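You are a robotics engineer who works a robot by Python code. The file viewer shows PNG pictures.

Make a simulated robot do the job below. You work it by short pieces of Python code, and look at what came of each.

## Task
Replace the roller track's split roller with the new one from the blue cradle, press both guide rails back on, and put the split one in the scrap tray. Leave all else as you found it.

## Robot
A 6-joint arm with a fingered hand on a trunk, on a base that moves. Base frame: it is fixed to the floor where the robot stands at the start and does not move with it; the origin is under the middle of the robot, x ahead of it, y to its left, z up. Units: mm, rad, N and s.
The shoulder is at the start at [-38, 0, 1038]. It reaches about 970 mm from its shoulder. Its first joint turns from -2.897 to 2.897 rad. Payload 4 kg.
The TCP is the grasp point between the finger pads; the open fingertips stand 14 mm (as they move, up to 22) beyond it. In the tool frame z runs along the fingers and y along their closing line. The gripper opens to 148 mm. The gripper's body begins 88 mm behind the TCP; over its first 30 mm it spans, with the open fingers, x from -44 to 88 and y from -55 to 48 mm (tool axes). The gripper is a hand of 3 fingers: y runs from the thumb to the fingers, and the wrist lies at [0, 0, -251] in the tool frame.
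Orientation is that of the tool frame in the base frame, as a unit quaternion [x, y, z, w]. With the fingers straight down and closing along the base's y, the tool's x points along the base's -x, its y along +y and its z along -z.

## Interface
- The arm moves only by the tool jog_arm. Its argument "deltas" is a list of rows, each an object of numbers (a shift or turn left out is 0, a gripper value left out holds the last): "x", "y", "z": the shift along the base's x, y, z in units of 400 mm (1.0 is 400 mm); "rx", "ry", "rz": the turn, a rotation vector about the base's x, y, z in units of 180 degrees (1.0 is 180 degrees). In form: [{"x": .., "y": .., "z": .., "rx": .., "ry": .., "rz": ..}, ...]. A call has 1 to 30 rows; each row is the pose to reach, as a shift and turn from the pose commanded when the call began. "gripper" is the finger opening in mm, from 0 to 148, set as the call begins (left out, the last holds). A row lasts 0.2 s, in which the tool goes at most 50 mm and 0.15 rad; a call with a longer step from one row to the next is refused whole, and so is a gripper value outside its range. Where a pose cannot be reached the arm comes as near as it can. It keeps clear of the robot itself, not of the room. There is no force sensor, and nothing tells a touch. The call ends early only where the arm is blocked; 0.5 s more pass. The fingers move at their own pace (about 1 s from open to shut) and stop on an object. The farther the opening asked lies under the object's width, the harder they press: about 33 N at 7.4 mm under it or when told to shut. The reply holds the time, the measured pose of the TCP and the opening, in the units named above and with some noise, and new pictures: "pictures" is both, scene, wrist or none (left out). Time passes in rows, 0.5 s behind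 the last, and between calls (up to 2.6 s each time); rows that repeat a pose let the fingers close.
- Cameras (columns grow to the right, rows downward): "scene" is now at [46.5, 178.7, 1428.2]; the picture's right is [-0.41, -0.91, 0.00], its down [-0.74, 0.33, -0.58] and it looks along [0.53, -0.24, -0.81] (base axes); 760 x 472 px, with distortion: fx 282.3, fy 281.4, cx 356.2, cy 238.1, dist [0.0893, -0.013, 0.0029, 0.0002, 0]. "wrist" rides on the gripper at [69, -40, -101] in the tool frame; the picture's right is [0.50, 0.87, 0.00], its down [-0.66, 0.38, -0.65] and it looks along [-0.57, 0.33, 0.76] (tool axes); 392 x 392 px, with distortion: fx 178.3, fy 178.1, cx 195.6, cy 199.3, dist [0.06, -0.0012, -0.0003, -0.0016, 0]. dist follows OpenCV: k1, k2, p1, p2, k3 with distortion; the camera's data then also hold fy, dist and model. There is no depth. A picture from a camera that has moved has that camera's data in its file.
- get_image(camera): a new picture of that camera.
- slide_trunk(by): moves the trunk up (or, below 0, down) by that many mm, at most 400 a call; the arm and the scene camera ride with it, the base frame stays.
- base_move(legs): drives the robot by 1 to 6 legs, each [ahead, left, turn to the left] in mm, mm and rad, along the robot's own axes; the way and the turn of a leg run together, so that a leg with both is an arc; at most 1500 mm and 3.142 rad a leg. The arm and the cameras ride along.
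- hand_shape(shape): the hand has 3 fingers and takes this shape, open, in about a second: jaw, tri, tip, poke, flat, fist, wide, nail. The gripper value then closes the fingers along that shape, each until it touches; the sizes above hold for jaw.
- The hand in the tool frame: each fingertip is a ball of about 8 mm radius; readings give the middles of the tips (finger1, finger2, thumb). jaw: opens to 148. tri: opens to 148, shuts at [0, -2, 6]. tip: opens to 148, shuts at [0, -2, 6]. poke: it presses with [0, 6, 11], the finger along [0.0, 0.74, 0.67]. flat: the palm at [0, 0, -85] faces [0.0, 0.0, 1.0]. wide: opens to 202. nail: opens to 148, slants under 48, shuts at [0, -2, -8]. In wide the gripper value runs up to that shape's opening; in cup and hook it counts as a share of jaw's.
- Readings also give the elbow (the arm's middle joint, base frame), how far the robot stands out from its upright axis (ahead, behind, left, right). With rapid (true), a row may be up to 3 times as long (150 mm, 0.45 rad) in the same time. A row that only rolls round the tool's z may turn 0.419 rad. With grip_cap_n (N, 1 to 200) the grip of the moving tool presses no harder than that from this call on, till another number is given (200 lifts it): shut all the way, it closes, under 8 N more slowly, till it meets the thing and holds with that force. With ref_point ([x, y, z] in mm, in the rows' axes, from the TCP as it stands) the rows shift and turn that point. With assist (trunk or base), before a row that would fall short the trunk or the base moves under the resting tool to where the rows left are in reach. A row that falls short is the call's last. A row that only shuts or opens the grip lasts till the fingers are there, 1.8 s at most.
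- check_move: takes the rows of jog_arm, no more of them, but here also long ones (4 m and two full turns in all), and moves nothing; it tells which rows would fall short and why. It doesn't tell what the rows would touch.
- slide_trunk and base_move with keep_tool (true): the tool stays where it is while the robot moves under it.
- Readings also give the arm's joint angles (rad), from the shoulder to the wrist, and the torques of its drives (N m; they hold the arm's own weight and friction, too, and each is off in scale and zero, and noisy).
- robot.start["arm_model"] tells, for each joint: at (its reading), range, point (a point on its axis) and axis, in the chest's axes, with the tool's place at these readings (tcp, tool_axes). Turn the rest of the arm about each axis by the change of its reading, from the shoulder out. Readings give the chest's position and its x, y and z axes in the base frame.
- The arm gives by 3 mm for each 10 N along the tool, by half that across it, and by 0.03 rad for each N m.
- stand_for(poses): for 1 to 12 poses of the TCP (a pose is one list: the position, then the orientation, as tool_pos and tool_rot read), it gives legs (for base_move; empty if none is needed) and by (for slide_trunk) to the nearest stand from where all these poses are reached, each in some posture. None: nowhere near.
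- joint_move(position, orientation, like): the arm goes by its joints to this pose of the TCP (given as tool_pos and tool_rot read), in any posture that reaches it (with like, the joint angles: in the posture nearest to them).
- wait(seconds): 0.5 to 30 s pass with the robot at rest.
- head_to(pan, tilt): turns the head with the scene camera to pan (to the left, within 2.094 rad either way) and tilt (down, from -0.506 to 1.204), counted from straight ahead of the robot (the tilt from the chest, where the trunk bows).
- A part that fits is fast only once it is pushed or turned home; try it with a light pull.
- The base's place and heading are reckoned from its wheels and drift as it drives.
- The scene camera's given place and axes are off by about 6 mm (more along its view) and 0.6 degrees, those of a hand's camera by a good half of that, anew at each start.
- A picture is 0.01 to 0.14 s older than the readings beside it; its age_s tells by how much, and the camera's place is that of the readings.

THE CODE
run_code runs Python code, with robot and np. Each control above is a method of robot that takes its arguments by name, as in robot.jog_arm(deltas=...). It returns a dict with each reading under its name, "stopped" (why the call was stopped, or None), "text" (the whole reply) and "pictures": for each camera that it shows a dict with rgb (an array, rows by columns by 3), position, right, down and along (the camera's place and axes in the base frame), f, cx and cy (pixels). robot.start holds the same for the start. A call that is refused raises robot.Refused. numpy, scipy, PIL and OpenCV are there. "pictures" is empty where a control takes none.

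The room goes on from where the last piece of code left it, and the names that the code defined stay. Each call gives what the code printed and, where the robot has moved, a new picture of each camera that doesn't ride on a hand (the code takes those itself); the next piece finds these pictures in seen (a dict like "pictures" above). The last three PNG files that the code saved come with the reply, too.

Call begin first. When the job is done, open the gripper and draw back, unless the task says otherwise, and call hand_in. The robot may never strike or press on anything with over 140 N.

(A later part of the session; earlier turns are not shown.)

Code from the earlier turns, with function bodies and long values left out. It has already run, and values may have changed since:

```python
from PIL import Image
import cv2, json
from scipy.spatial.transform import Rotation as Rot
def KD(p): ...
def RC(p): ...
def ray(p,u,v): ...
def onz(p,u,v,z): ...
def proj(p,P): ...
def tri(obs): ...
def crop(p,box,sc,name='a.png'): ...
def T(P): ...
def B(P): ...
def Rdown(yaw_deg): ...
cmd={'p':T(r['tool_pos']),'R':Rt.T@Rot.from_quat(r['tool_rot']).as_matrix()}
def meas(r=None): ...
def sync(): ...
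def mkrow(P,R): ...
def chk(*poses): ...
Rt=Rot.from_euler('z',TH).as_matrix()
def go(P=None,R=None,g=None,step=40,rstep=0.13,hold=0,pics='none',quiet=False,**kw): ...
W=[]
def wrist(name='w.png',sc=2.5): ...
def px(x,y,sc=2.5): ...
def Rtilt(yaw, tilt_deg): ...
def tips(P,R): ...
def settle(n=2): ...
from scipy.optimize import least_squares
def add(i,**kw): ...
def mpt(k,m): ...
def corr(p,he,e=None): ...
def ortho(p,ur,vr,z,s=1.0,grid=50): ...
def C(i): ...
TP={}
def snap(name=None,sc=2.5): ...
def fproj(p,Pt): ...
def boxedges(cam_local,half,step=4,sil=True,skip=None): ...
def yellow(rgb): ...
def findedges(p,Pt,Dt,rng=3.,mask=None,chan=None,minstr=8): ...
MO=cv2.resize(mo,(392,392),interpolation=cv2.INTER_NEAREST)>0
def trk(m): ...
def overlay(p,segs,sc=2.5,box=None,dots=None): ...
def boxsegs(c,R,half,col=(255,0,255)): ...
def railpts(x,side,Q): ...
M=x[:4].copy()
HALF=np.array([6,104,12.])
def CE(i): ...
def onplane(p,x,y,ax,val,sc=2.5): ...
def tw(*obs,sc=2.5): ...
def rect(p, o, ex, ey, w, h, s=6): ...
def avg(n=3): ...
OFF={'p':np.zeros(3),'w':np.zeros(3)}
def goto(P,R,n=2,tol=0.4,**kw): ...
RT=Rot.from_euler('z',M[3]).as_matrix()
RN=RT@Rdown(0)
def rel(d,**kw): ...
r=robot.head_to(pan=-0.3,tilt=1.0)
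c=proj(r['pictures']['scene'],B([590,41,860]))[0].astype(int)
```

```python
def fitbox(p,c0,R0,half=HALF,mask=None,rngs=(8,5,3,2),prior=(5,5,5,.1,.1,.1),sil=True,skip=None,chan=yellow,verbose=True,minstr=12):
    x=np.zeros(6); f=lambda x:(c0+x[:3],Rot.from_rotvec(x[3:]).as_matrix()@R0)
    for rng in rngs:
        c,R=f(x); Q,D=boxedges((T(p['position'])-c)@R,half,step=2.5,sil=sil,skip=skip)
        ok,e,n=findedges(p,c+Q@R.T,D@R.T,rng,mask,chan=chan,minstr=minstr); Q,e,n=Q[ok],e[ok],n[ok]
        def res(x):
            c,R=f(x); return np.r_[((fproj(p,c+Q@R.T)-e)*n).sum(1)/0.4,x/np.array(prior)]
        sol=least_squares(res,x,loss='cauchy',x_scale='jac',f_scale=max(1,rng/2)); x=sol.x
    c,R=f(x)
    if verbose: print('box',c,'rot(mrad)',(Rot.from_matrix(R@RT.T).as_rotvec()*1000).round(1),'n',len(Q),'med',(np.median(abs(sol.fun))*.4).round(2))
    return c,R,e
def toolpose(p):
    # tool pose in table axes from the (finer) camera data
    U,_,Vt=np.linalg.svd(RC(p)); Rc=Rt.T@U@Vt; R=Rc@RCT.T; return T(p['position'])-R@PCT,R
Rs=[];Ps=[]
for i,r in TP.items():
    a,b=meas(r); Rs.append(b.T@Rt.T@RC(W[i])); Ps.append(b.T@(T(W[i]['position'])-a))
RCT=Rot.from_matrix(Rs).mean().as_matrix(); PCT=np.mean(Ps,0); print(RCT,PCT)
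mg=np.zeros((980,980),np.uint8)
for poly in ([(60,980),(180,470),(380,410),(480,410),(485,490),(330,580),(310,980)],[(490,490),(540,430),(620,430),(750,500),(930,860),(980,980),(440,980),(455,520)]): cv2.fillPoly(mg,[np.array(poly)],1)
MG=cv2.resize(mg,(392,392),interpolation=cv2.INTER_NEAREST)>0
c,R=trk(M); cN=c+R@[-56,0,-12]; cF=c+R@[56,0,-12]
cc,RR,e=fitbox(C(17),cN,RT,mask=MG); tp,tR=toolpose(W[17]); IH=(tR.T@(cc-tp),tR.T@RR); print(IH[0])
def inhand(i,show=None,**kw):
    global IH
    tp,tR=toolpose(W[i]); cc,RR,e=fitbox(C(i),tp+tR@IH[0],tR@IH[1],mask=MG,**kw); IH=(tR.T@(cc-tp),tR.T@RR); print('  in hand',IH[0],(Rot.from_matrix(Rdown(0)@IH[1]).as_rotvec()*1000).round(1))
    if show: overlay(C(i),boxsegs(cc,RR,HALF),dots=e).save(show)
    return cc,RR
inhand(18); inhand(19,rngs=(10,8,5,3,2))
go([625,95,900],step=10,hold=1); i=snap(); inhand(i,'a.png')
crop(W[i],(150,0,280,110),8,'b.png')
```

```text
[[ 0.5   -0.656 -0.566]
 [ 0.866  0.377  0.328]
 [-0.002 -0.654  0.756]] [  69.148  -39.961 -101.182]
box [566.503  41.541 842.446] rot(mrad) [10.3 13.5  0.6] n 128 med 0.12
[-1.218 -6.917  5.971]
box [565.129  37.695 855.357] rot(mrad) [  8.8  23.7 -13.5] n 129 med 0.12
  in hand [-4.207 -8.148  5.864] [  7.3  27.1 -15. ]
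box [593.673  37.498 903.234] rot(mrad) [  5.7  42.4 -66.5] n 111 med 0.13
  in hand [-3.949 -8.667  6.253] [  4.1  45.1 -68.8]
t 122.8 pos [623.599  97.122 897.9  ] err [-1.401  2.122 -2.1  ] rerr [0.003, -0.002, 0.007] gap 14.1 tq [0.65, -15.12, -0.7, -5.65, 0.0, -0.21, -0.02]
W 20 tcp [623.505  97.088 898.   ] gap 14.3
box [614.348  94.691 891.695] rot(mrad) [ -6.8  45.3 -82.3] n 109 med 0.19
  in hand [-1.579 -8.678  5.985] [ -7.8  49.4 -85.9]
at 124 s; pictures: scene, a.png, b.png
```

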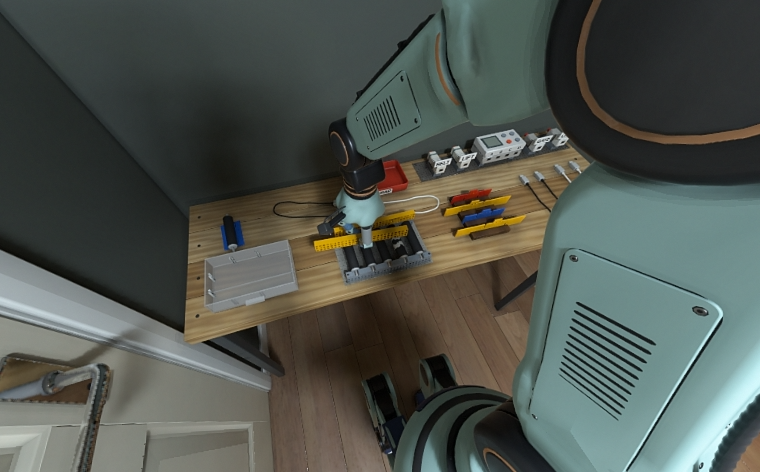

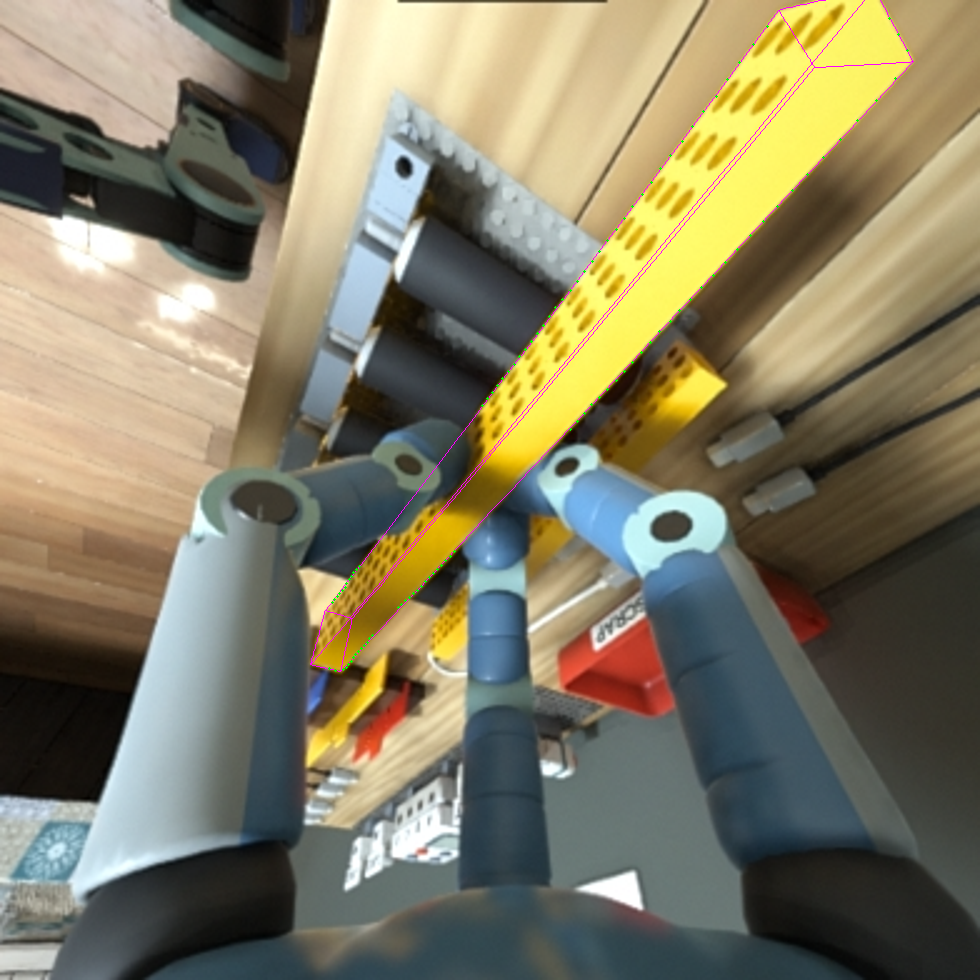

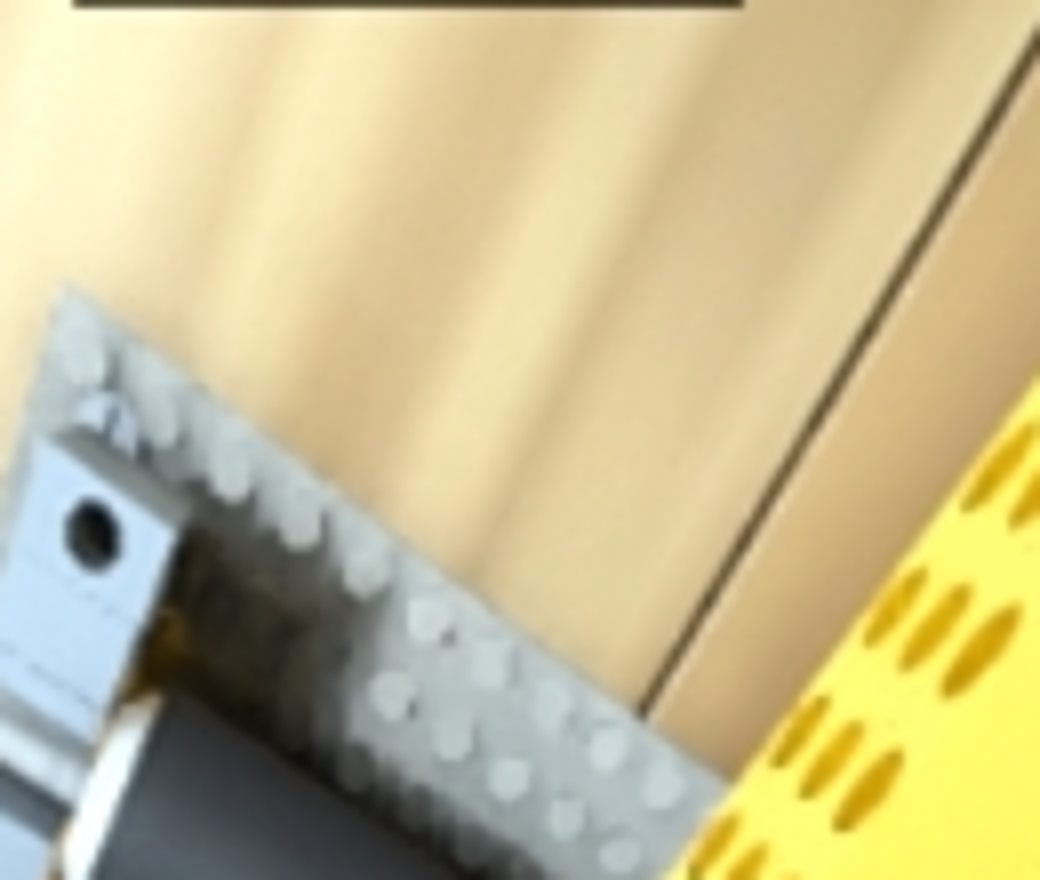

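```python
Rl=Rot.from_rotvec([0,np.radians(40),0]).as_matrix()@RN
print(Rl[:,2],chk((np.array([580,130,1010.]),Rl)))
go([580,130,1010],Rl,step=25,rstep=0.08,hold=2)
ps=robot.get_image(camera='scene')['pictures']['scene']
c=proj(ps,B([575,130,1005]))[0].astype(int)
crop(ps,(c[0]-90,c[1]-55,c[0]+90,c[1]+55),8,'b.png')
i=snap(); inhand(i,'a.png')
```

```text
[-0.643  0.    -0.766] every row is in reach
fingertips at the last pose, as now bent (base frame): [[589.0, -70.0, 1002.0], [586.0, -79.0, 1004.0], [573.0, -67.0, 1016.0]]
t 126.6 pos [ 578.892  131.636 1010.6  ] err [-1.108  1.636  0.6  ] rerr [0.008, -0.007, 0.002] gap 14.4 tq [-0.13, -17.86, -0.65, -6.35, 0.13, 0.53, 0.03]
W 21 tcp [ 578.892  131.636 1010.6  ] gap 14.4
box [ 568.156  130.192 1010.018] rot(mrad) [-39.3 731.3 -87.5] n 75 med 0.12
  in hand [-1.432 -9.045  6.436] [  -7.8   39.7 -102.1]
at 128 s; pictures: scene, b.png, a.png
```

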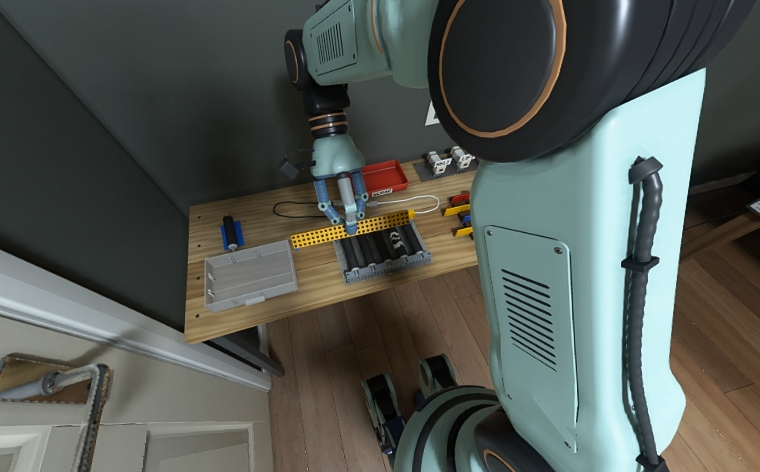

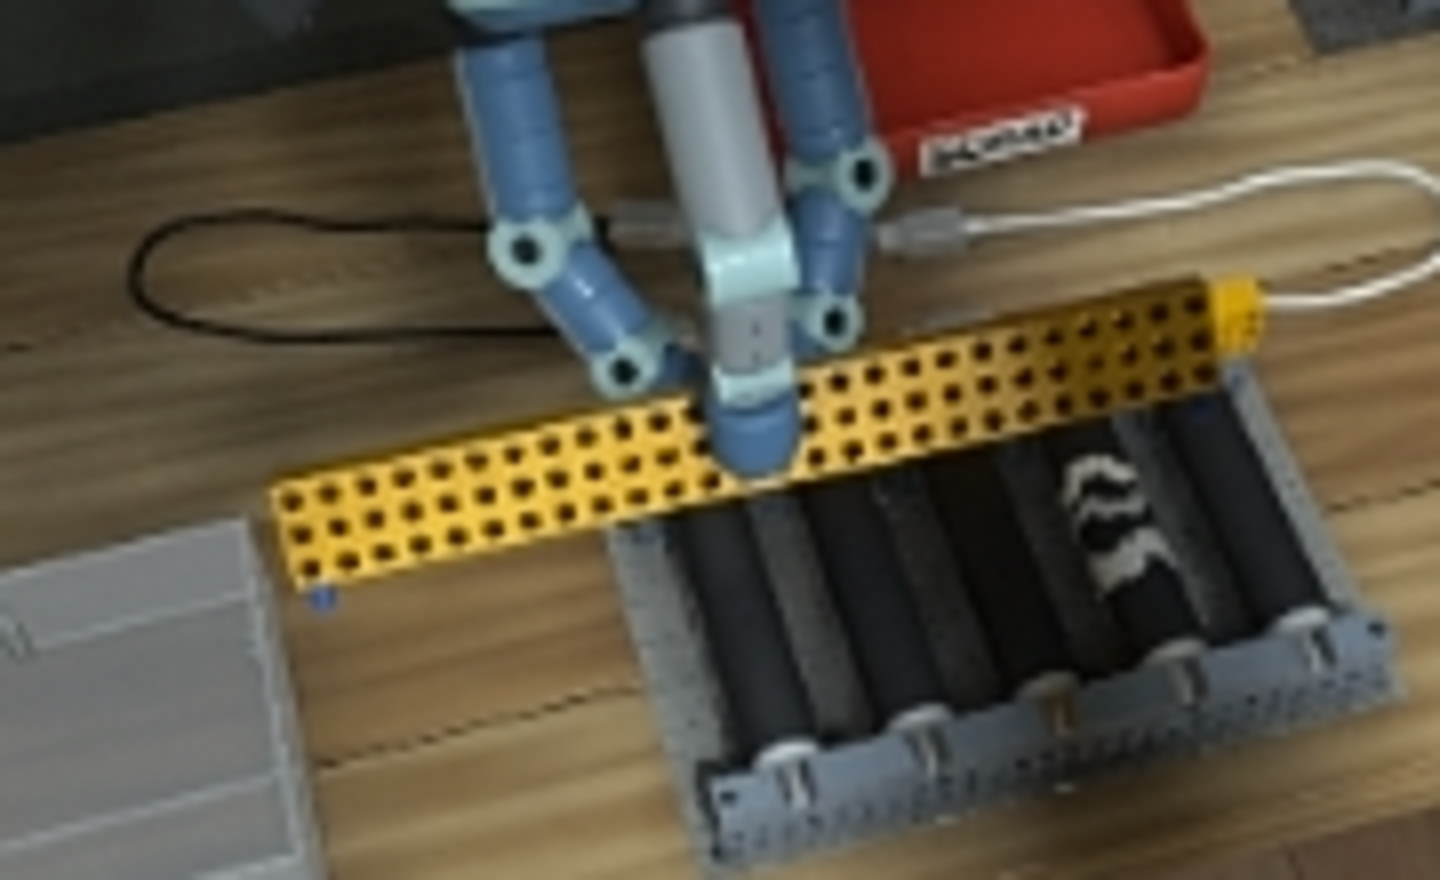

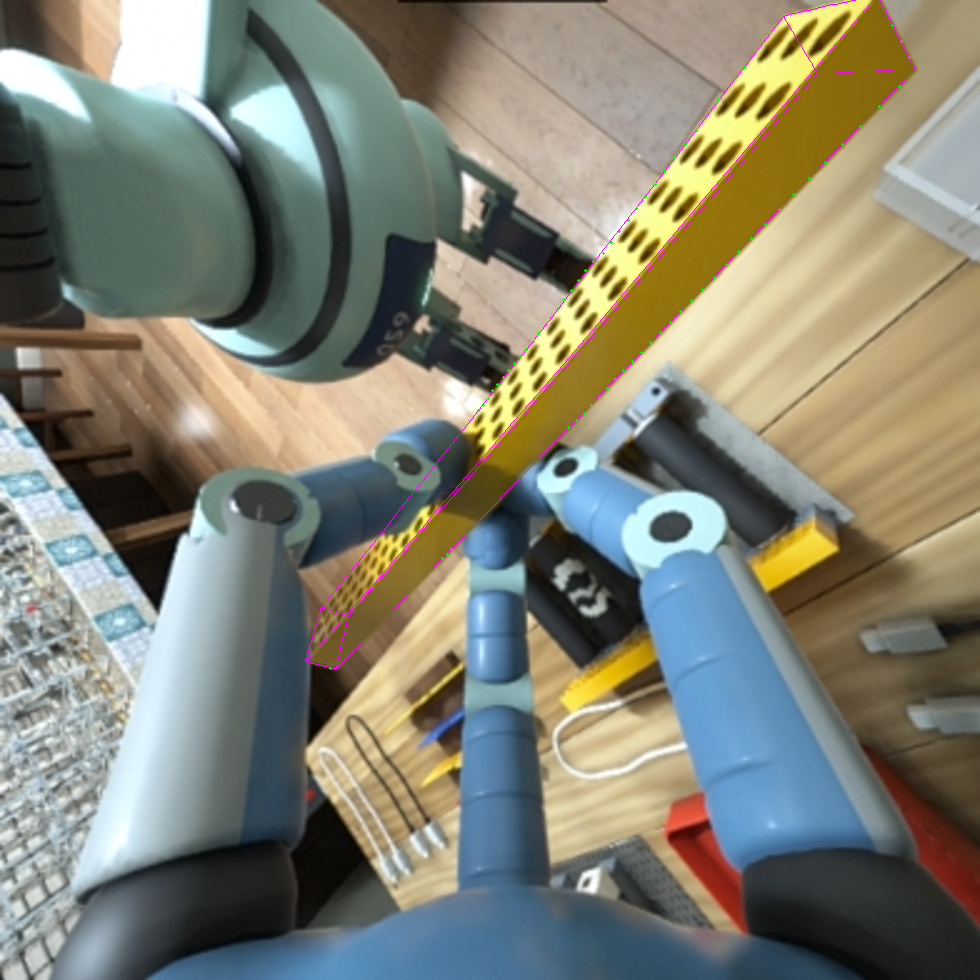

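```python
go([630,200,980],Rdown(30),step=25,rstep=0.08)
go([640,340,950],Rdown(95),step=25,rstep=0.08,hold=2); i=snap('a.png'); inhand(i)
go([700,340,950],Rdown(95),step=25,rstep=0.08,hold=2); i=snap('b.png'); inhand(i)
Image.fromarray(W[7]['rgb']).resize((980,980),Image.BICUBIC).save('c.png')
```

```text
t 130.4 pos [629.446 202.084 980.2  ] err [-0.554  2.084  0.2  ] rerr [0.002, -0.005, 0.006] gap 15.0 tq [-0.42, -15.44, -0.64, -6.55, 0.02, -0.16, 0.02]
t 134.3 pos [639.379 339.437 949.8  ] err [-0.621 -0.563 -0.2  ] rerr [0.0, 0.0, 0.007] gap 14.7 tq [-1.11, -19.3, -0.49, -6.31, -0.01, -0.14, 0.01]
W 22 tcp [639.379 339.437 949.8  ] gap 14.7
box [641.21  332.905 941.112] rot(mrad) [ -27.6   22.6 1564.8] n 108 med 0.11
  in hand [-1.636 -8.766  6.129] [ -3.1  29.7 -96.9]
t 136.9 pos [698.103 342.795 948.4  ] err [-1.897  2.795 -1.6  ] rerr [0.0, 0.0, 0.007] gap 15.0 tq [-1.5, -21.35, -0.38, -6.68, -0.09, -0.15, 0.08]
W 23 tcp [697.975 342.856 948.4  ] gap 15.0
box [700.333 335.673 940.67 ] rot(mrad) [ -52.3   29.5 1558.2] n 115 med 0.12
  in hand [-1.071 -8.486  6.798] [ -12.9   50.2 -102.5]
at 138 s; pictures: scene, a.png, b.png, c.png
```

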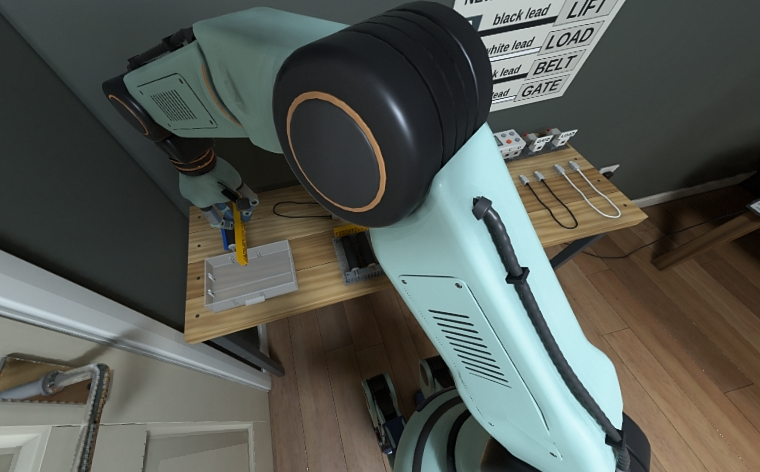

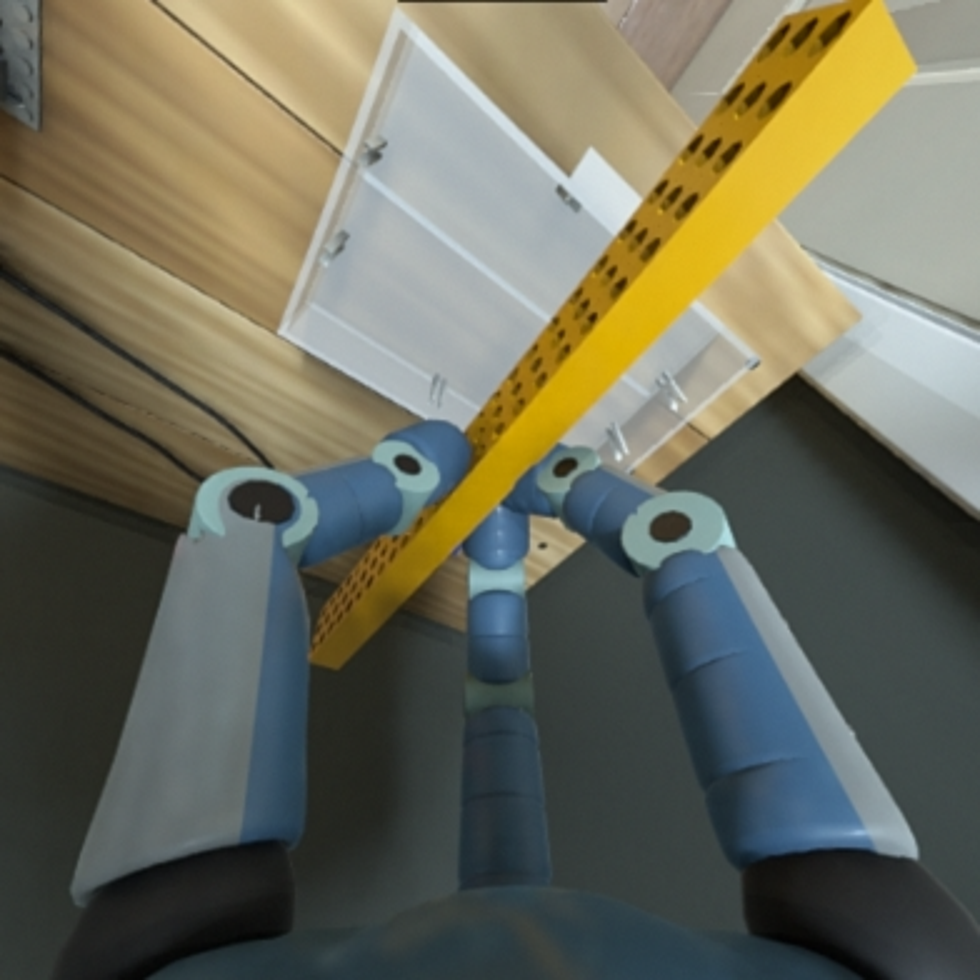

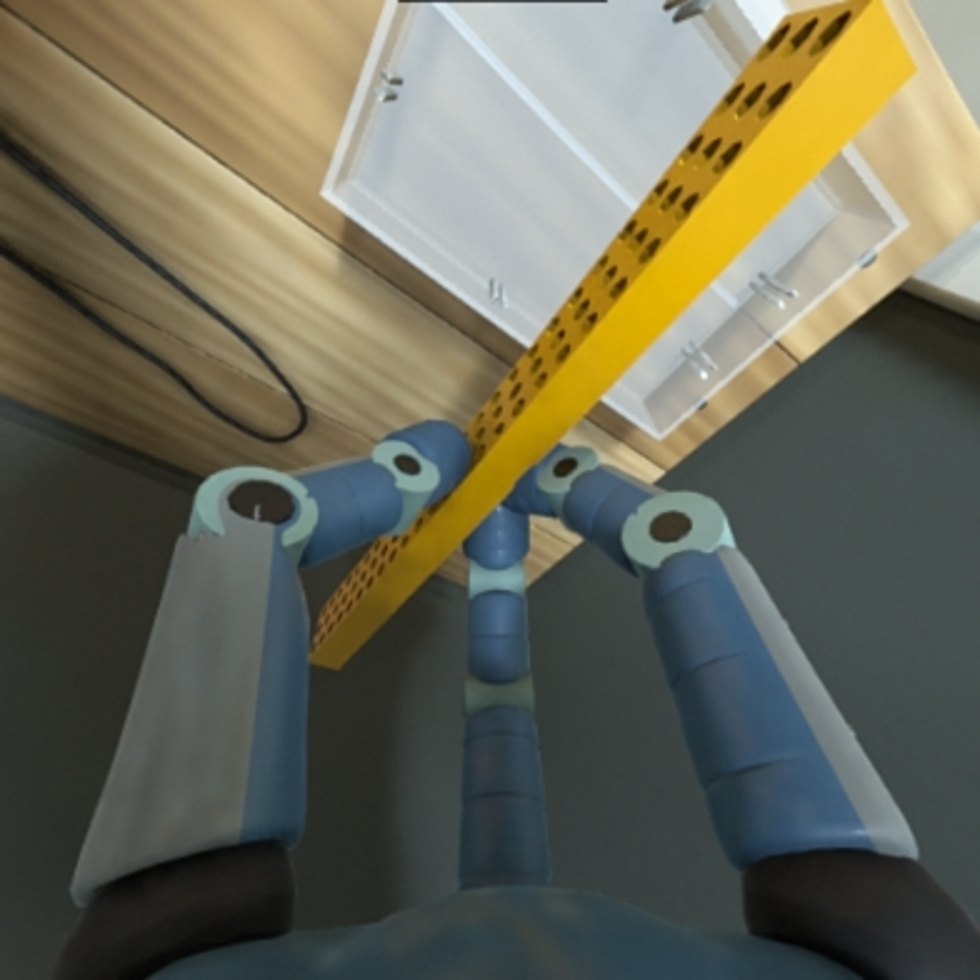

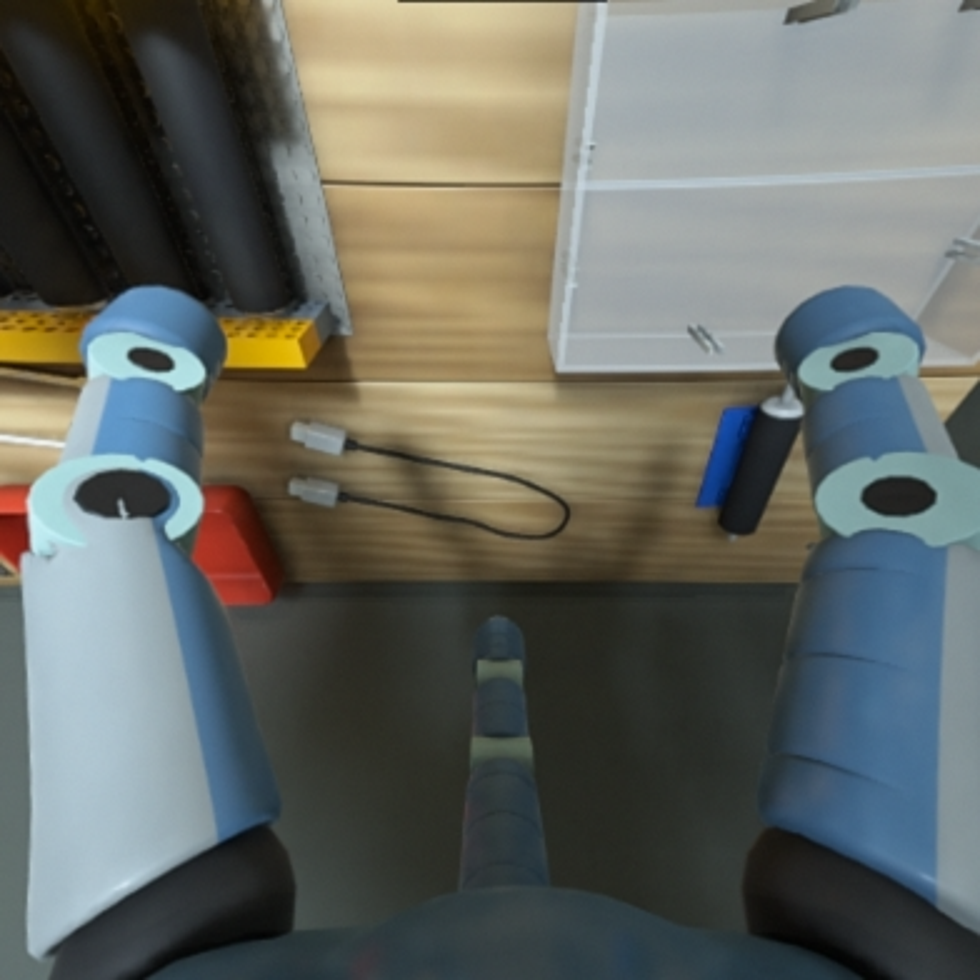

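```python
print('BR',tw((22,278,334),(23,320,196),(7,556,373),(8,79,152)))
print('BL',tw((23,661,441),(8,688,164),(9,735,511)))
print('FL',tw((22,760,362),(23,911,223),(3,715,740)),tw((22,760,362),(23,911,223)))
print('FR',tw((22,398,6),(3,700,629)), onplane(C(22),398,6,2,845))
print('handle',onplane(C(22),591,146,2,845))
```

```text
BR (array([690.246, 258.746, 843.847]), [0.4, 0.3, 0.7, 0.6])
BL (array([689.375, 445.068, 843.401]), [0.3, 0.4, 0.5])
FL (array([571.811, 442.737, 846.297]), [3.0, 2.1, 4.9]) (array([574.733, 440.634, 849.201]), [0.4, 0.4])
FR (array([571.552, 258.791, 844.517]), [2.2, 2.2]) [573.749 259.189 845.   ]
handle [563.002 326.798 845.   ]
at 138 s; pictures: none, as the robot has not moved
```

```python
def tool_for(c,Rr):
    tR=Rr@IH[1].T; return np.array(c,float)-tR@IH[0],tR
RP=Rot.from_euler('z',np.pi/2).as_matrix()
IH=(np.array([-1.3,-8.7,6.3]),Rdown(0).T@Rot.from_rotvec([-0.008,0.04,-0.1]).as_matrix())
P,R=tool_for([632,345,875],RP); print(P)
go(P+[0,0,30],R,step=20); goto(P,R,step=10,n=1)
i=snap('a.png'); inhand(i)
```

```text
[629.903 353.271 881.653]
t 139.5 pos [627.554 352.827 912.6  ] err [-2.349 -0.444  0.947] rerr [0.003, 0.004, 0.002] gap 15.0 tq [-1.28, -18.74, -0.63, -6.82, 0.04, 0.01, 0.0]
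at [629.192 354.478 881.3  ] err [-0.711  1.207 -0.353] rerr [-0.5 -1.2  0.2] k 1 off [0.122 0.002 0.858] gap 14.5
W 24 tcp [629.192 354.478 881.3  ] gap 14.5
box [631.473 345.616 874.226] rot(mrad) [  14.1   -5.3 1581.3] n 103 med 0.12
  in hand [-1.82  -8.753  5.849] [ -0.1  26.1 -89.7]
at 145 s; pictures: scene, a.png
```

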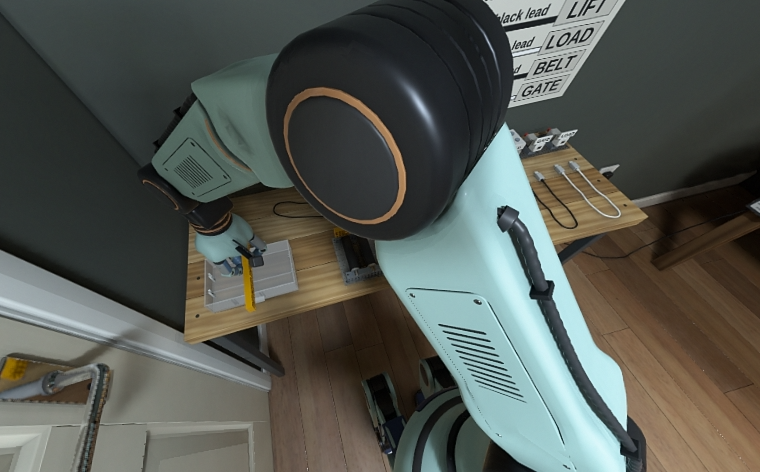

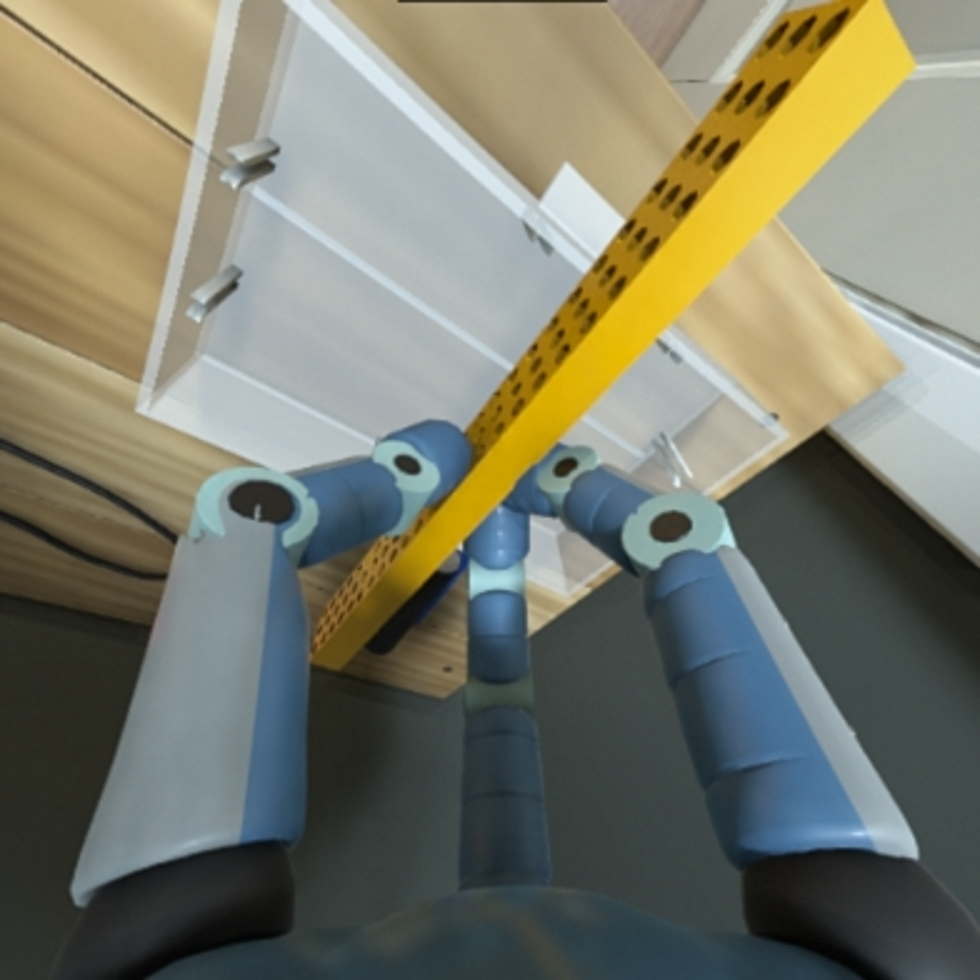

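```python
rel([0,0,-14],step=3,hold=1)
for k in range(3):
    rel([0,0,-1.8],step=1,hold=1); i=snap('a.png'); inhand(i)
```

```text
t 146.1 pos [628.108 354.832 866.9  ] err [-1.917  1.56  -1.611] rerr [0.004, 0.004, 0.007] gap 14.5 tq [-1.88, -19.97, -0.52, -5.8, -0.01, -0.14, 0.04]
t 146.8 pos [629.214 353.53  865.5  ] err [-0.811  0.257 -1.211] rerr [0.004, 0.004, 0.007] gap 14.5 tq [-1.63, -19.98, -0.34, -5.94, -0.07, -0.17, 0.03]
W 25 tcp [629.18  353.624 865.5  ] gap 14.5
box [631.693 346.593 857.681] rot(mrad) [   9.2   -4.4 1577.7] n 108 med 0.14
  in hand [-1.596 -8.639  6.141] [ -3.6  30.2 -91.8]
t 148.2 pos [628.103 353.662 862.9  ] err [-1.921  0.389 -2.011] rerr [0.004, 0.004, 0.007] gap 14.5 tq [-1.11, -20.37, -0.86, -5.97, -0.01, -0.09, -0.03]
W 26 tcp [628.103 353.662 863.   ] gap 14.7
box [631.458 344.981 856.414] rot(mrad) [   4.5   -1.2 1584.8] n 103 med 0.13
  in hand [-1.621 -8.671  6.071] [ -2.6  31.6 -86.4]
t 149.6 pos [628.311 354.268 862.5  ] err [-1.714  0.995 -0.611] rerr [0.004, 0.004, 0.007] gap 14.7 tq [-1.44, -18.9, -0.51, -5.02, -0.1, -0.08, 0.02]
W 27 tcp [628.311 354.268 862.5  ] gap 14.7
box [632.554 347.605 855.48 ] rot(mrad) [   5.4    5.7 1587.5] n 102 med 0.13
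  in hand [-1.435 -8.315  6.684] [  4.3  36.4 -84. ]
at 150 s; pictures: scene, a.png
```

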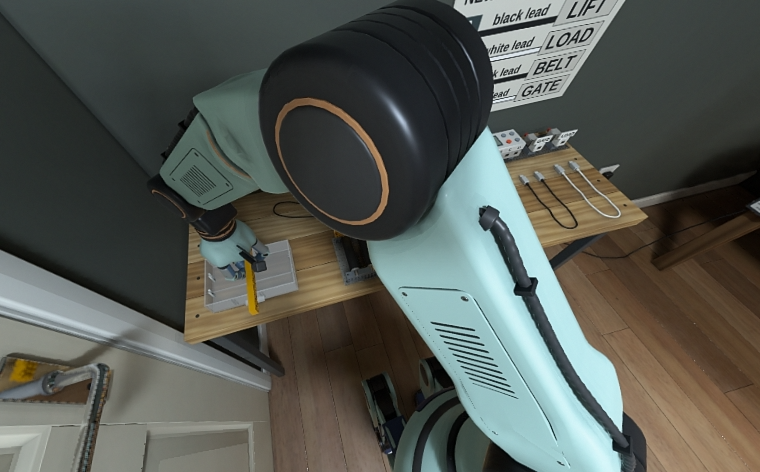

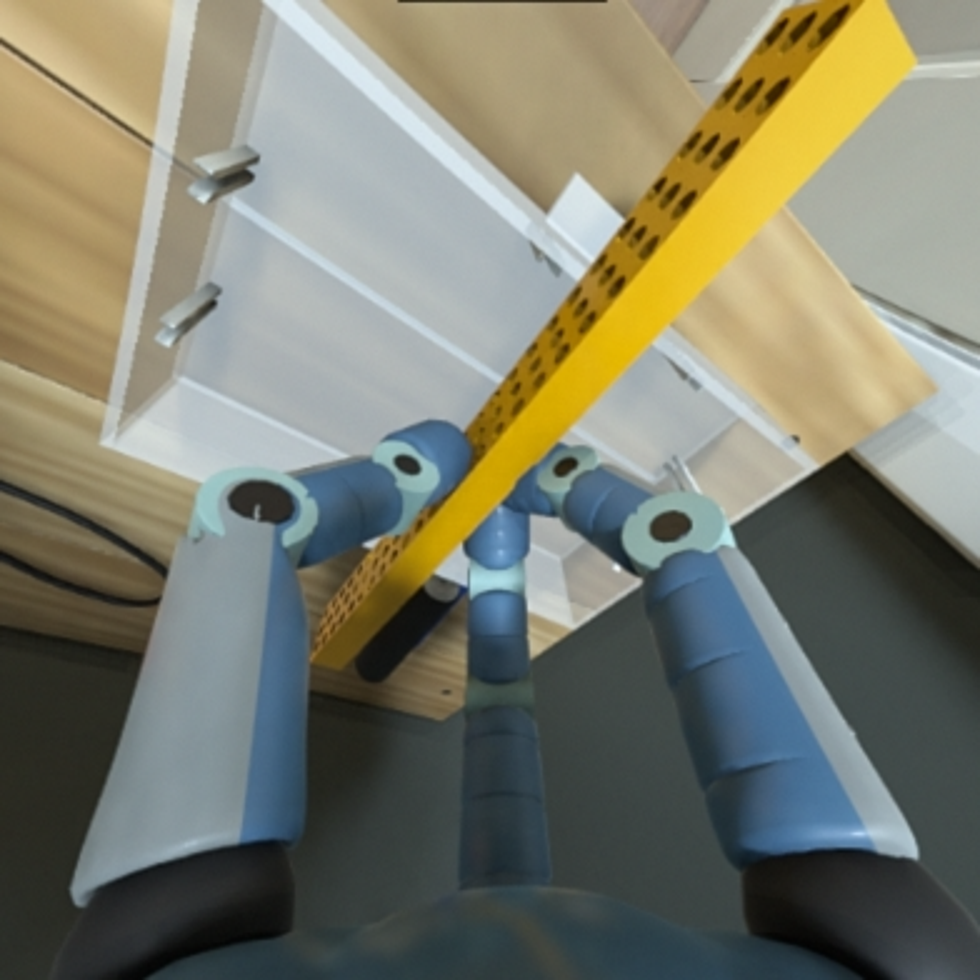

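```python
for g,dy in ((6,-1.5),(10,-1),(14,-1),(18,0),(24,0)):
    r=rel([0,dy,0],g=g,hold=2); print('   ',r['fingertips']); i=snap(); inhand(i)
r=go(g=55,hold=3); i=snap('a.png'); cP1,RP1=inhand(i)
```

```text
t 151.0 pos [629.33  352.615 862.8  ] err [-0.695  0.842 -0.311] rerr [0.004, 0.004, 0.007] gap 14.7 tq [-0.92, -18.81, -0.47, -4.91, -0.29, -0.01, 0.0]
    [[3.2, 2.6, 5.1], [-7.1, 3.4, 3.5], [-0.3, -18.1, 4.1]]
W 28 tcp [629.33  352.615 862.8  ] gap 14.7
box [631.926 347.399 856.442] rot(mrad) [   3.5   14.2 1588.1] n 100 med 0.12
  in hand [-1.219 -7.887  7.533] [  7.5  45.  -82.9]
t 152.8 pos [629.428 353.819 863.7  ] err [-0.596  3.046  0.589] rerr [0.004, 0.004, 0.007] gap 14.8 tq [-0.87, -18.35, -0.4, -4.89, -0.18, 0.12, -0.01]
    [[3.0, 4.2, 5.0], [-7.1, 3.4, 3.5], [-0.6, -20.0, 4.5]]
W 29 tcp [629.334 353.785 863.7  ] gap 14.7
box [632.877 345.982 855.152] rot(mrad) [   1.6    9.2 1584.5] n 103 med 0.11
  in hand [-1.055 -7.925  7.782] [  2.9  42.3 -85.4]
t 154.7 pos [628.99  350.899 863.6  ] err [-1.034  1.126  0.489] rerr [0.004, 0.002, 0.007] gap 14.1 tq [-0.71, -17.63, -0.16, -5.04, -0.13, 0.09, -0.01]
    [[4.4, 5.8, 5.8], [-9.2, 5.6, 5.7], [-0.1, -19.9, 4.7]]
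W 30 tcp [628.775 350.609 863.2  ] gap 14.7
box [631.509 345.284 854.474] rot(mrad) [  -4.5   11.9 1592. ] n 103 med 0.14
  in hand [-1.273 -7.857  7.427] [  0.9  47.8 -78.2]
t 156.8 pos [629.596 350.692 862.5  ] err [-0.429  0.919 -0.611] rerr [0.002, 0.004, 0.007] gap 18.8 tq [-1.2, -18.73, -0.76, -5.4, 0.02, -0.07, 0.02]
    [[4.0, 3.9, 4.1], [-10.5, 3.5, 5.2], [0.1, -20.5, 3.4]]
W 31 tcp [629.562 350.786 862.5  ] gap 17.9
box [630.662 344.695 854.91 ] rot(mrad) [ -26.3    4.6 1626.9] n 119 med 0.13
  in hand [-0.391 -8.228  6.45 ] [-16.9  57.9 -42.8]
t 159.2 pos [629.596 350.692 862.1  ] err [-0.429  0.919 -1.011] rerr [0.004, 0.004, 0.007] gap 24.8 tq [-1.55, -20.18, -0.26, -6.26, -0.02, -0.1, 0.07]
    [[5.8, 3.8, 3.0], [-8.5, 5.6, 2.6], [0.6, -21.5, 3.5]]
W 32 tcp [629.596 350.692 862.3  ] gap 21.2
box [630.577 343.891 855.447] rot(mrad) [   5.3    9.6 1755.1] n 83 med 0.18
  in hand [ 0.073 -9.298  6.641] [ 7.1 40.  85.1]
t 161.8 pos [629.656 350.82  862.2  ] err [-0.368  1.047 -0.911] rerr [0.004, 0.004, 0.007] gap 55.0 tq [-1.27, -20.33, -0.28, -5.89, -0.05, -0.08, 0.03]
W 33 tcp [629.656 350.82  862.2  ] gap 55.0
box [626.537 342.3   858.897] rot(mrad) [  21.9  -21.5 1749.9] n 121 med 0.13
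  in hand [  4.242 -10.467   3.169] [-3.4 11.1 80.1]
at 163 s; pictures: scene, a.png
```

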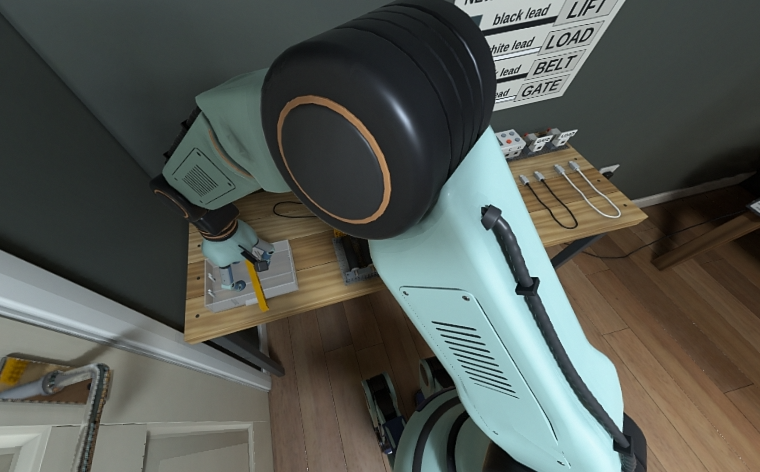

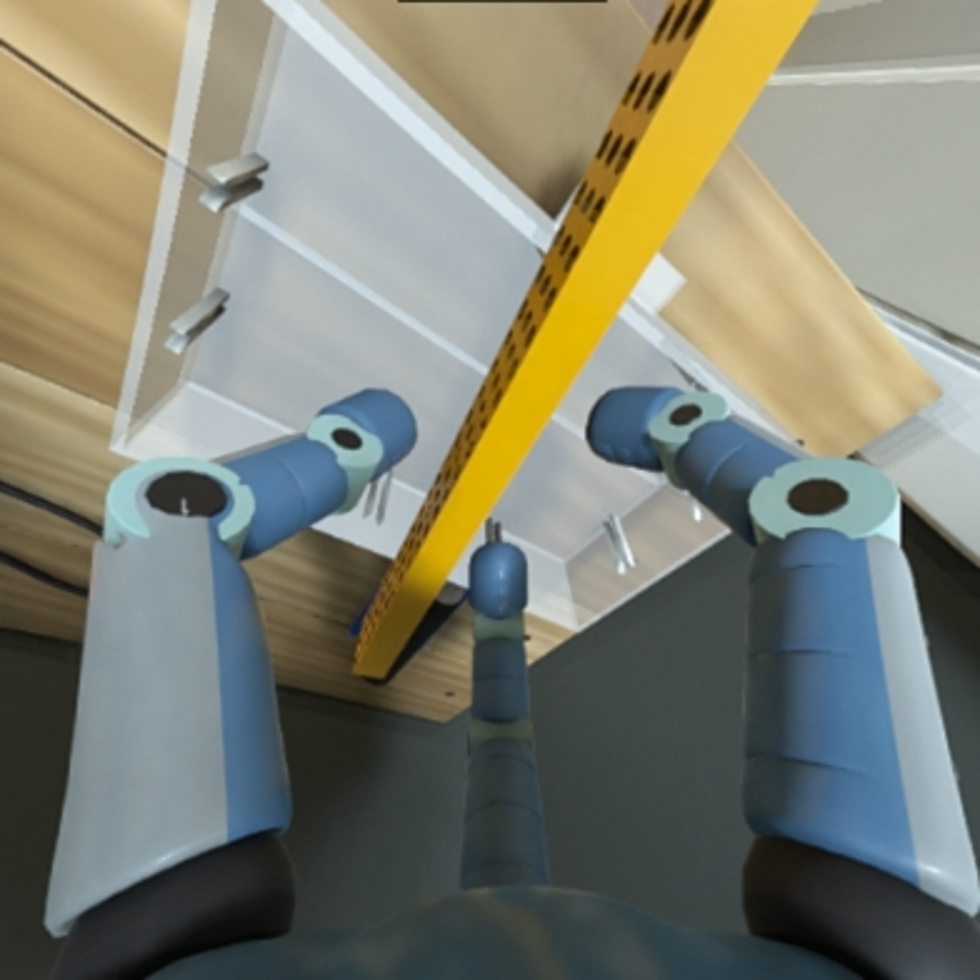

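```python
rel([0,0,50],step=10,hold=1)
go(cmd['p']+[20,0,10],Rdown(80),g=148,hold=3); iP=snap('a.png')
cP1,RP1,e=fitbox(C(iP),np.array([630.6,343.9,856]),Rot.from_euler('z',1.755).as_matrix(),mask=MO)
go([660,200,940],Rdown(40),quiet=True)
goto([684.5,41.6,890],RN,g=50,n=1); i=snap('b.png')
cc,RR,e=fitbox(C(i),cF,RT,mask=MG)
```

```text
t 163.9 pos [629.012 349.95  913.9  ] err [-1.012  0.178  0.789] rerr [0.004, 0.002, 0.009] gap 55.0 tq [-1.05, -18.51, -0.84, -6.47, 0.05, -0.04, -0.08]
t 165.2 pos [650.408 350.733 923.5  ] err [0.384 0.96  0.389] rerr [-0.001, 0.008, 0.004] gap 147.7 tq [-1.51, -20.34, -0.62, -6.33, -0.06, -0.15, -0.01]
W 34 tcp [650.469 350.861 923.5  ] gap 147.7
box [630.427 342.581 857.429] rot(mrad) [  44.8   -9.7 1752.4] n 157 med 0.11
at [683.678  41.567 890.3  ] err [-0.822 -0.033  0.3  ] rerr [ 0.5 -2.8  0.8] k 1 off [ 1.626 -0.363  2.613] gap 48.8
W 35 tcp [683.631  41.55  890.3  ] gap 48.8
box [677.304  40.647 845.375] rot(mrad) [ 46.4 -22.8  10.4] n 118 med 0.12
at 172 s; pictures: scene, a.png, b.png
```

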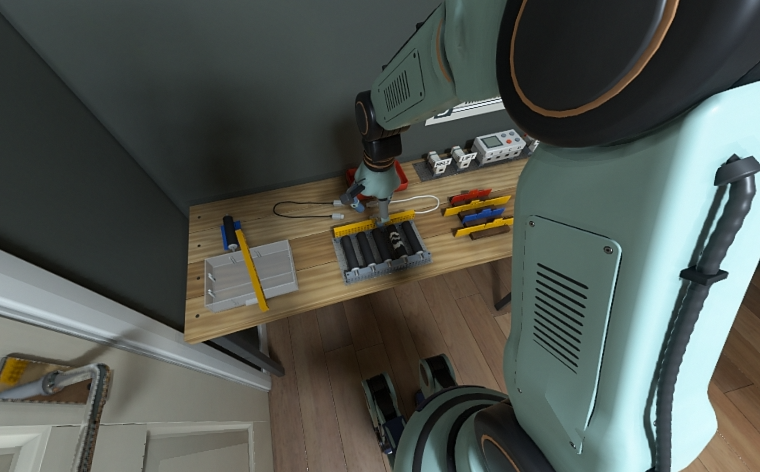

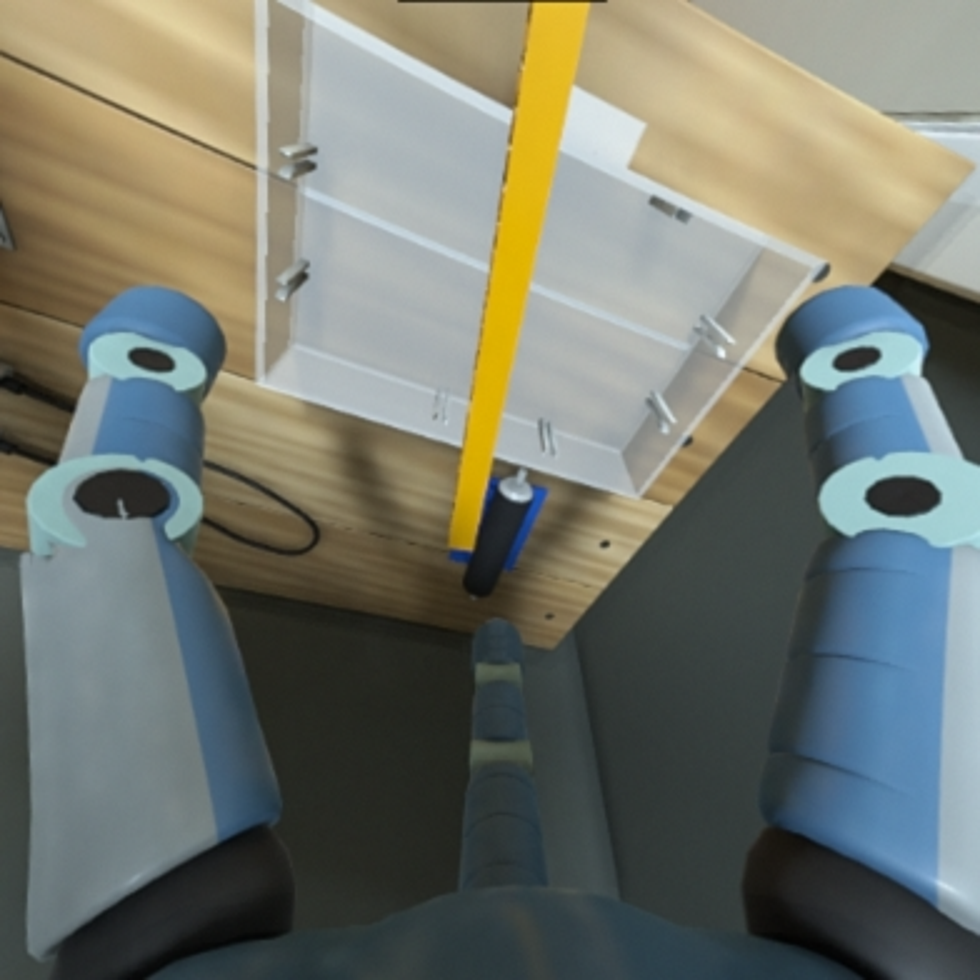

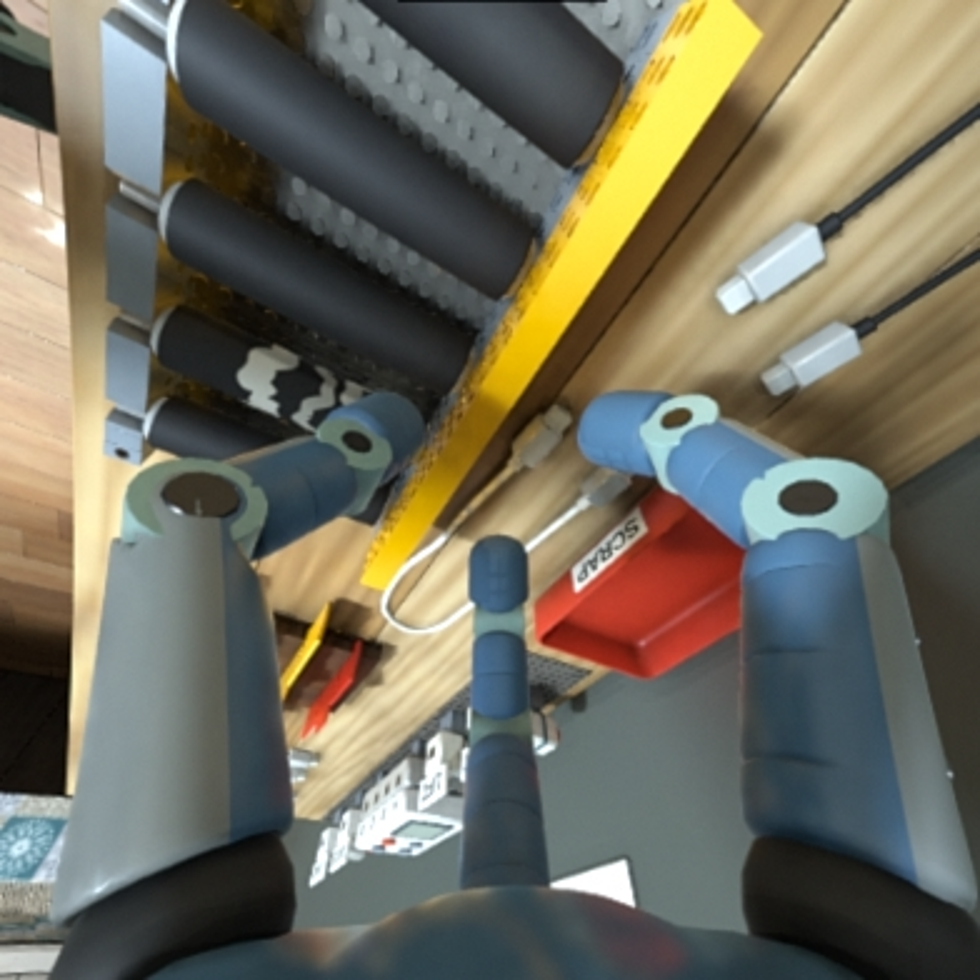

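```python
goto([682.5,41.6,852],RN,step=10,n=1)
for g in (28,24,20,16,12):
    r=go(g=g,hold=4); print('   ',g,r['fingertips'])
i=snap('a.png')
```

```text
at [681.765  42.898 851.7  ] err [-0.735  1.298 -0.3  ] rerr [-3.8  5.1 -0.4] k 1 off [1.466 0.755 1.533] gap 48.8
t 177.3 pos [681.671  42.864 851.7  ] err [-2.295  0.509 -1.833] rerr [0.001, -0.002, 0.006] gap 27.6 tq [0.58, -17.2, -0.58, -5.7, -0.07, -0.09, 0.0]
    28 [[20.1, 11.2, 5.3], [-19.7, 11.0, 6.1], [0.1, -22.9, 5.9]]
t 178.8 pos [681.798  42.804 851.7  ] err [-2.167  0.449 -1.833] rerr [0.001, -0.002, 0.006] gap 25.1 tq [0.45, -17.91, -0.48, -5.23, 0.04, -0.08, 0.0]
    24 [[18.0, 10.4, 5.5], [-17.3, 9.9, 6.1], [-0.1, -19.4, 5.8]]
t 180.7 pos [682.209  42.845 852.   ] err [-1.757  0.49  -1.533] rerr [0.001, -0.002, 0.006] gap 20.9 tq [0.21, -16.17, -0.43, -4.13, -0.01, 0.43, 0.01]
    20 [[12.4, 7.6, 4.8], [-13.2, 8.2, 4.2], [-0.9, -16.8, 4.6]]
t 182.2 pos [682.845  44.031 851.8  ] err [-1.12   1.675 -1.733] rerr [0.001, -0.002, 0.006] gap 18.5 tq [0.6, -16.96, -0.42, -3.57, 0.04, 0.69, -0.07]
    16 [[7.8, 6.2, 3.3], [-8.6, 7.1, 3.2], [0.4, -16.0, 4.3]]
t 183.7 pos [682.717  44.091 851.4  ] err [-1.248  1.735 -2.133] rerr [0.002, -0.003, 0.006] gap 18.2 tq [0.52, -16.92, -0.73, -4.19, 0.01, 0.72, 0.04]
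    12 [[7.2, 7.2, 3.0], [-6.9, 7.2, 3.5], [0.3, -15.4, 4.3]]
W 36 tcp [682.906  44.158 851.5  ] gap 18.2
at 185 s; pictures: scene, a.png
```

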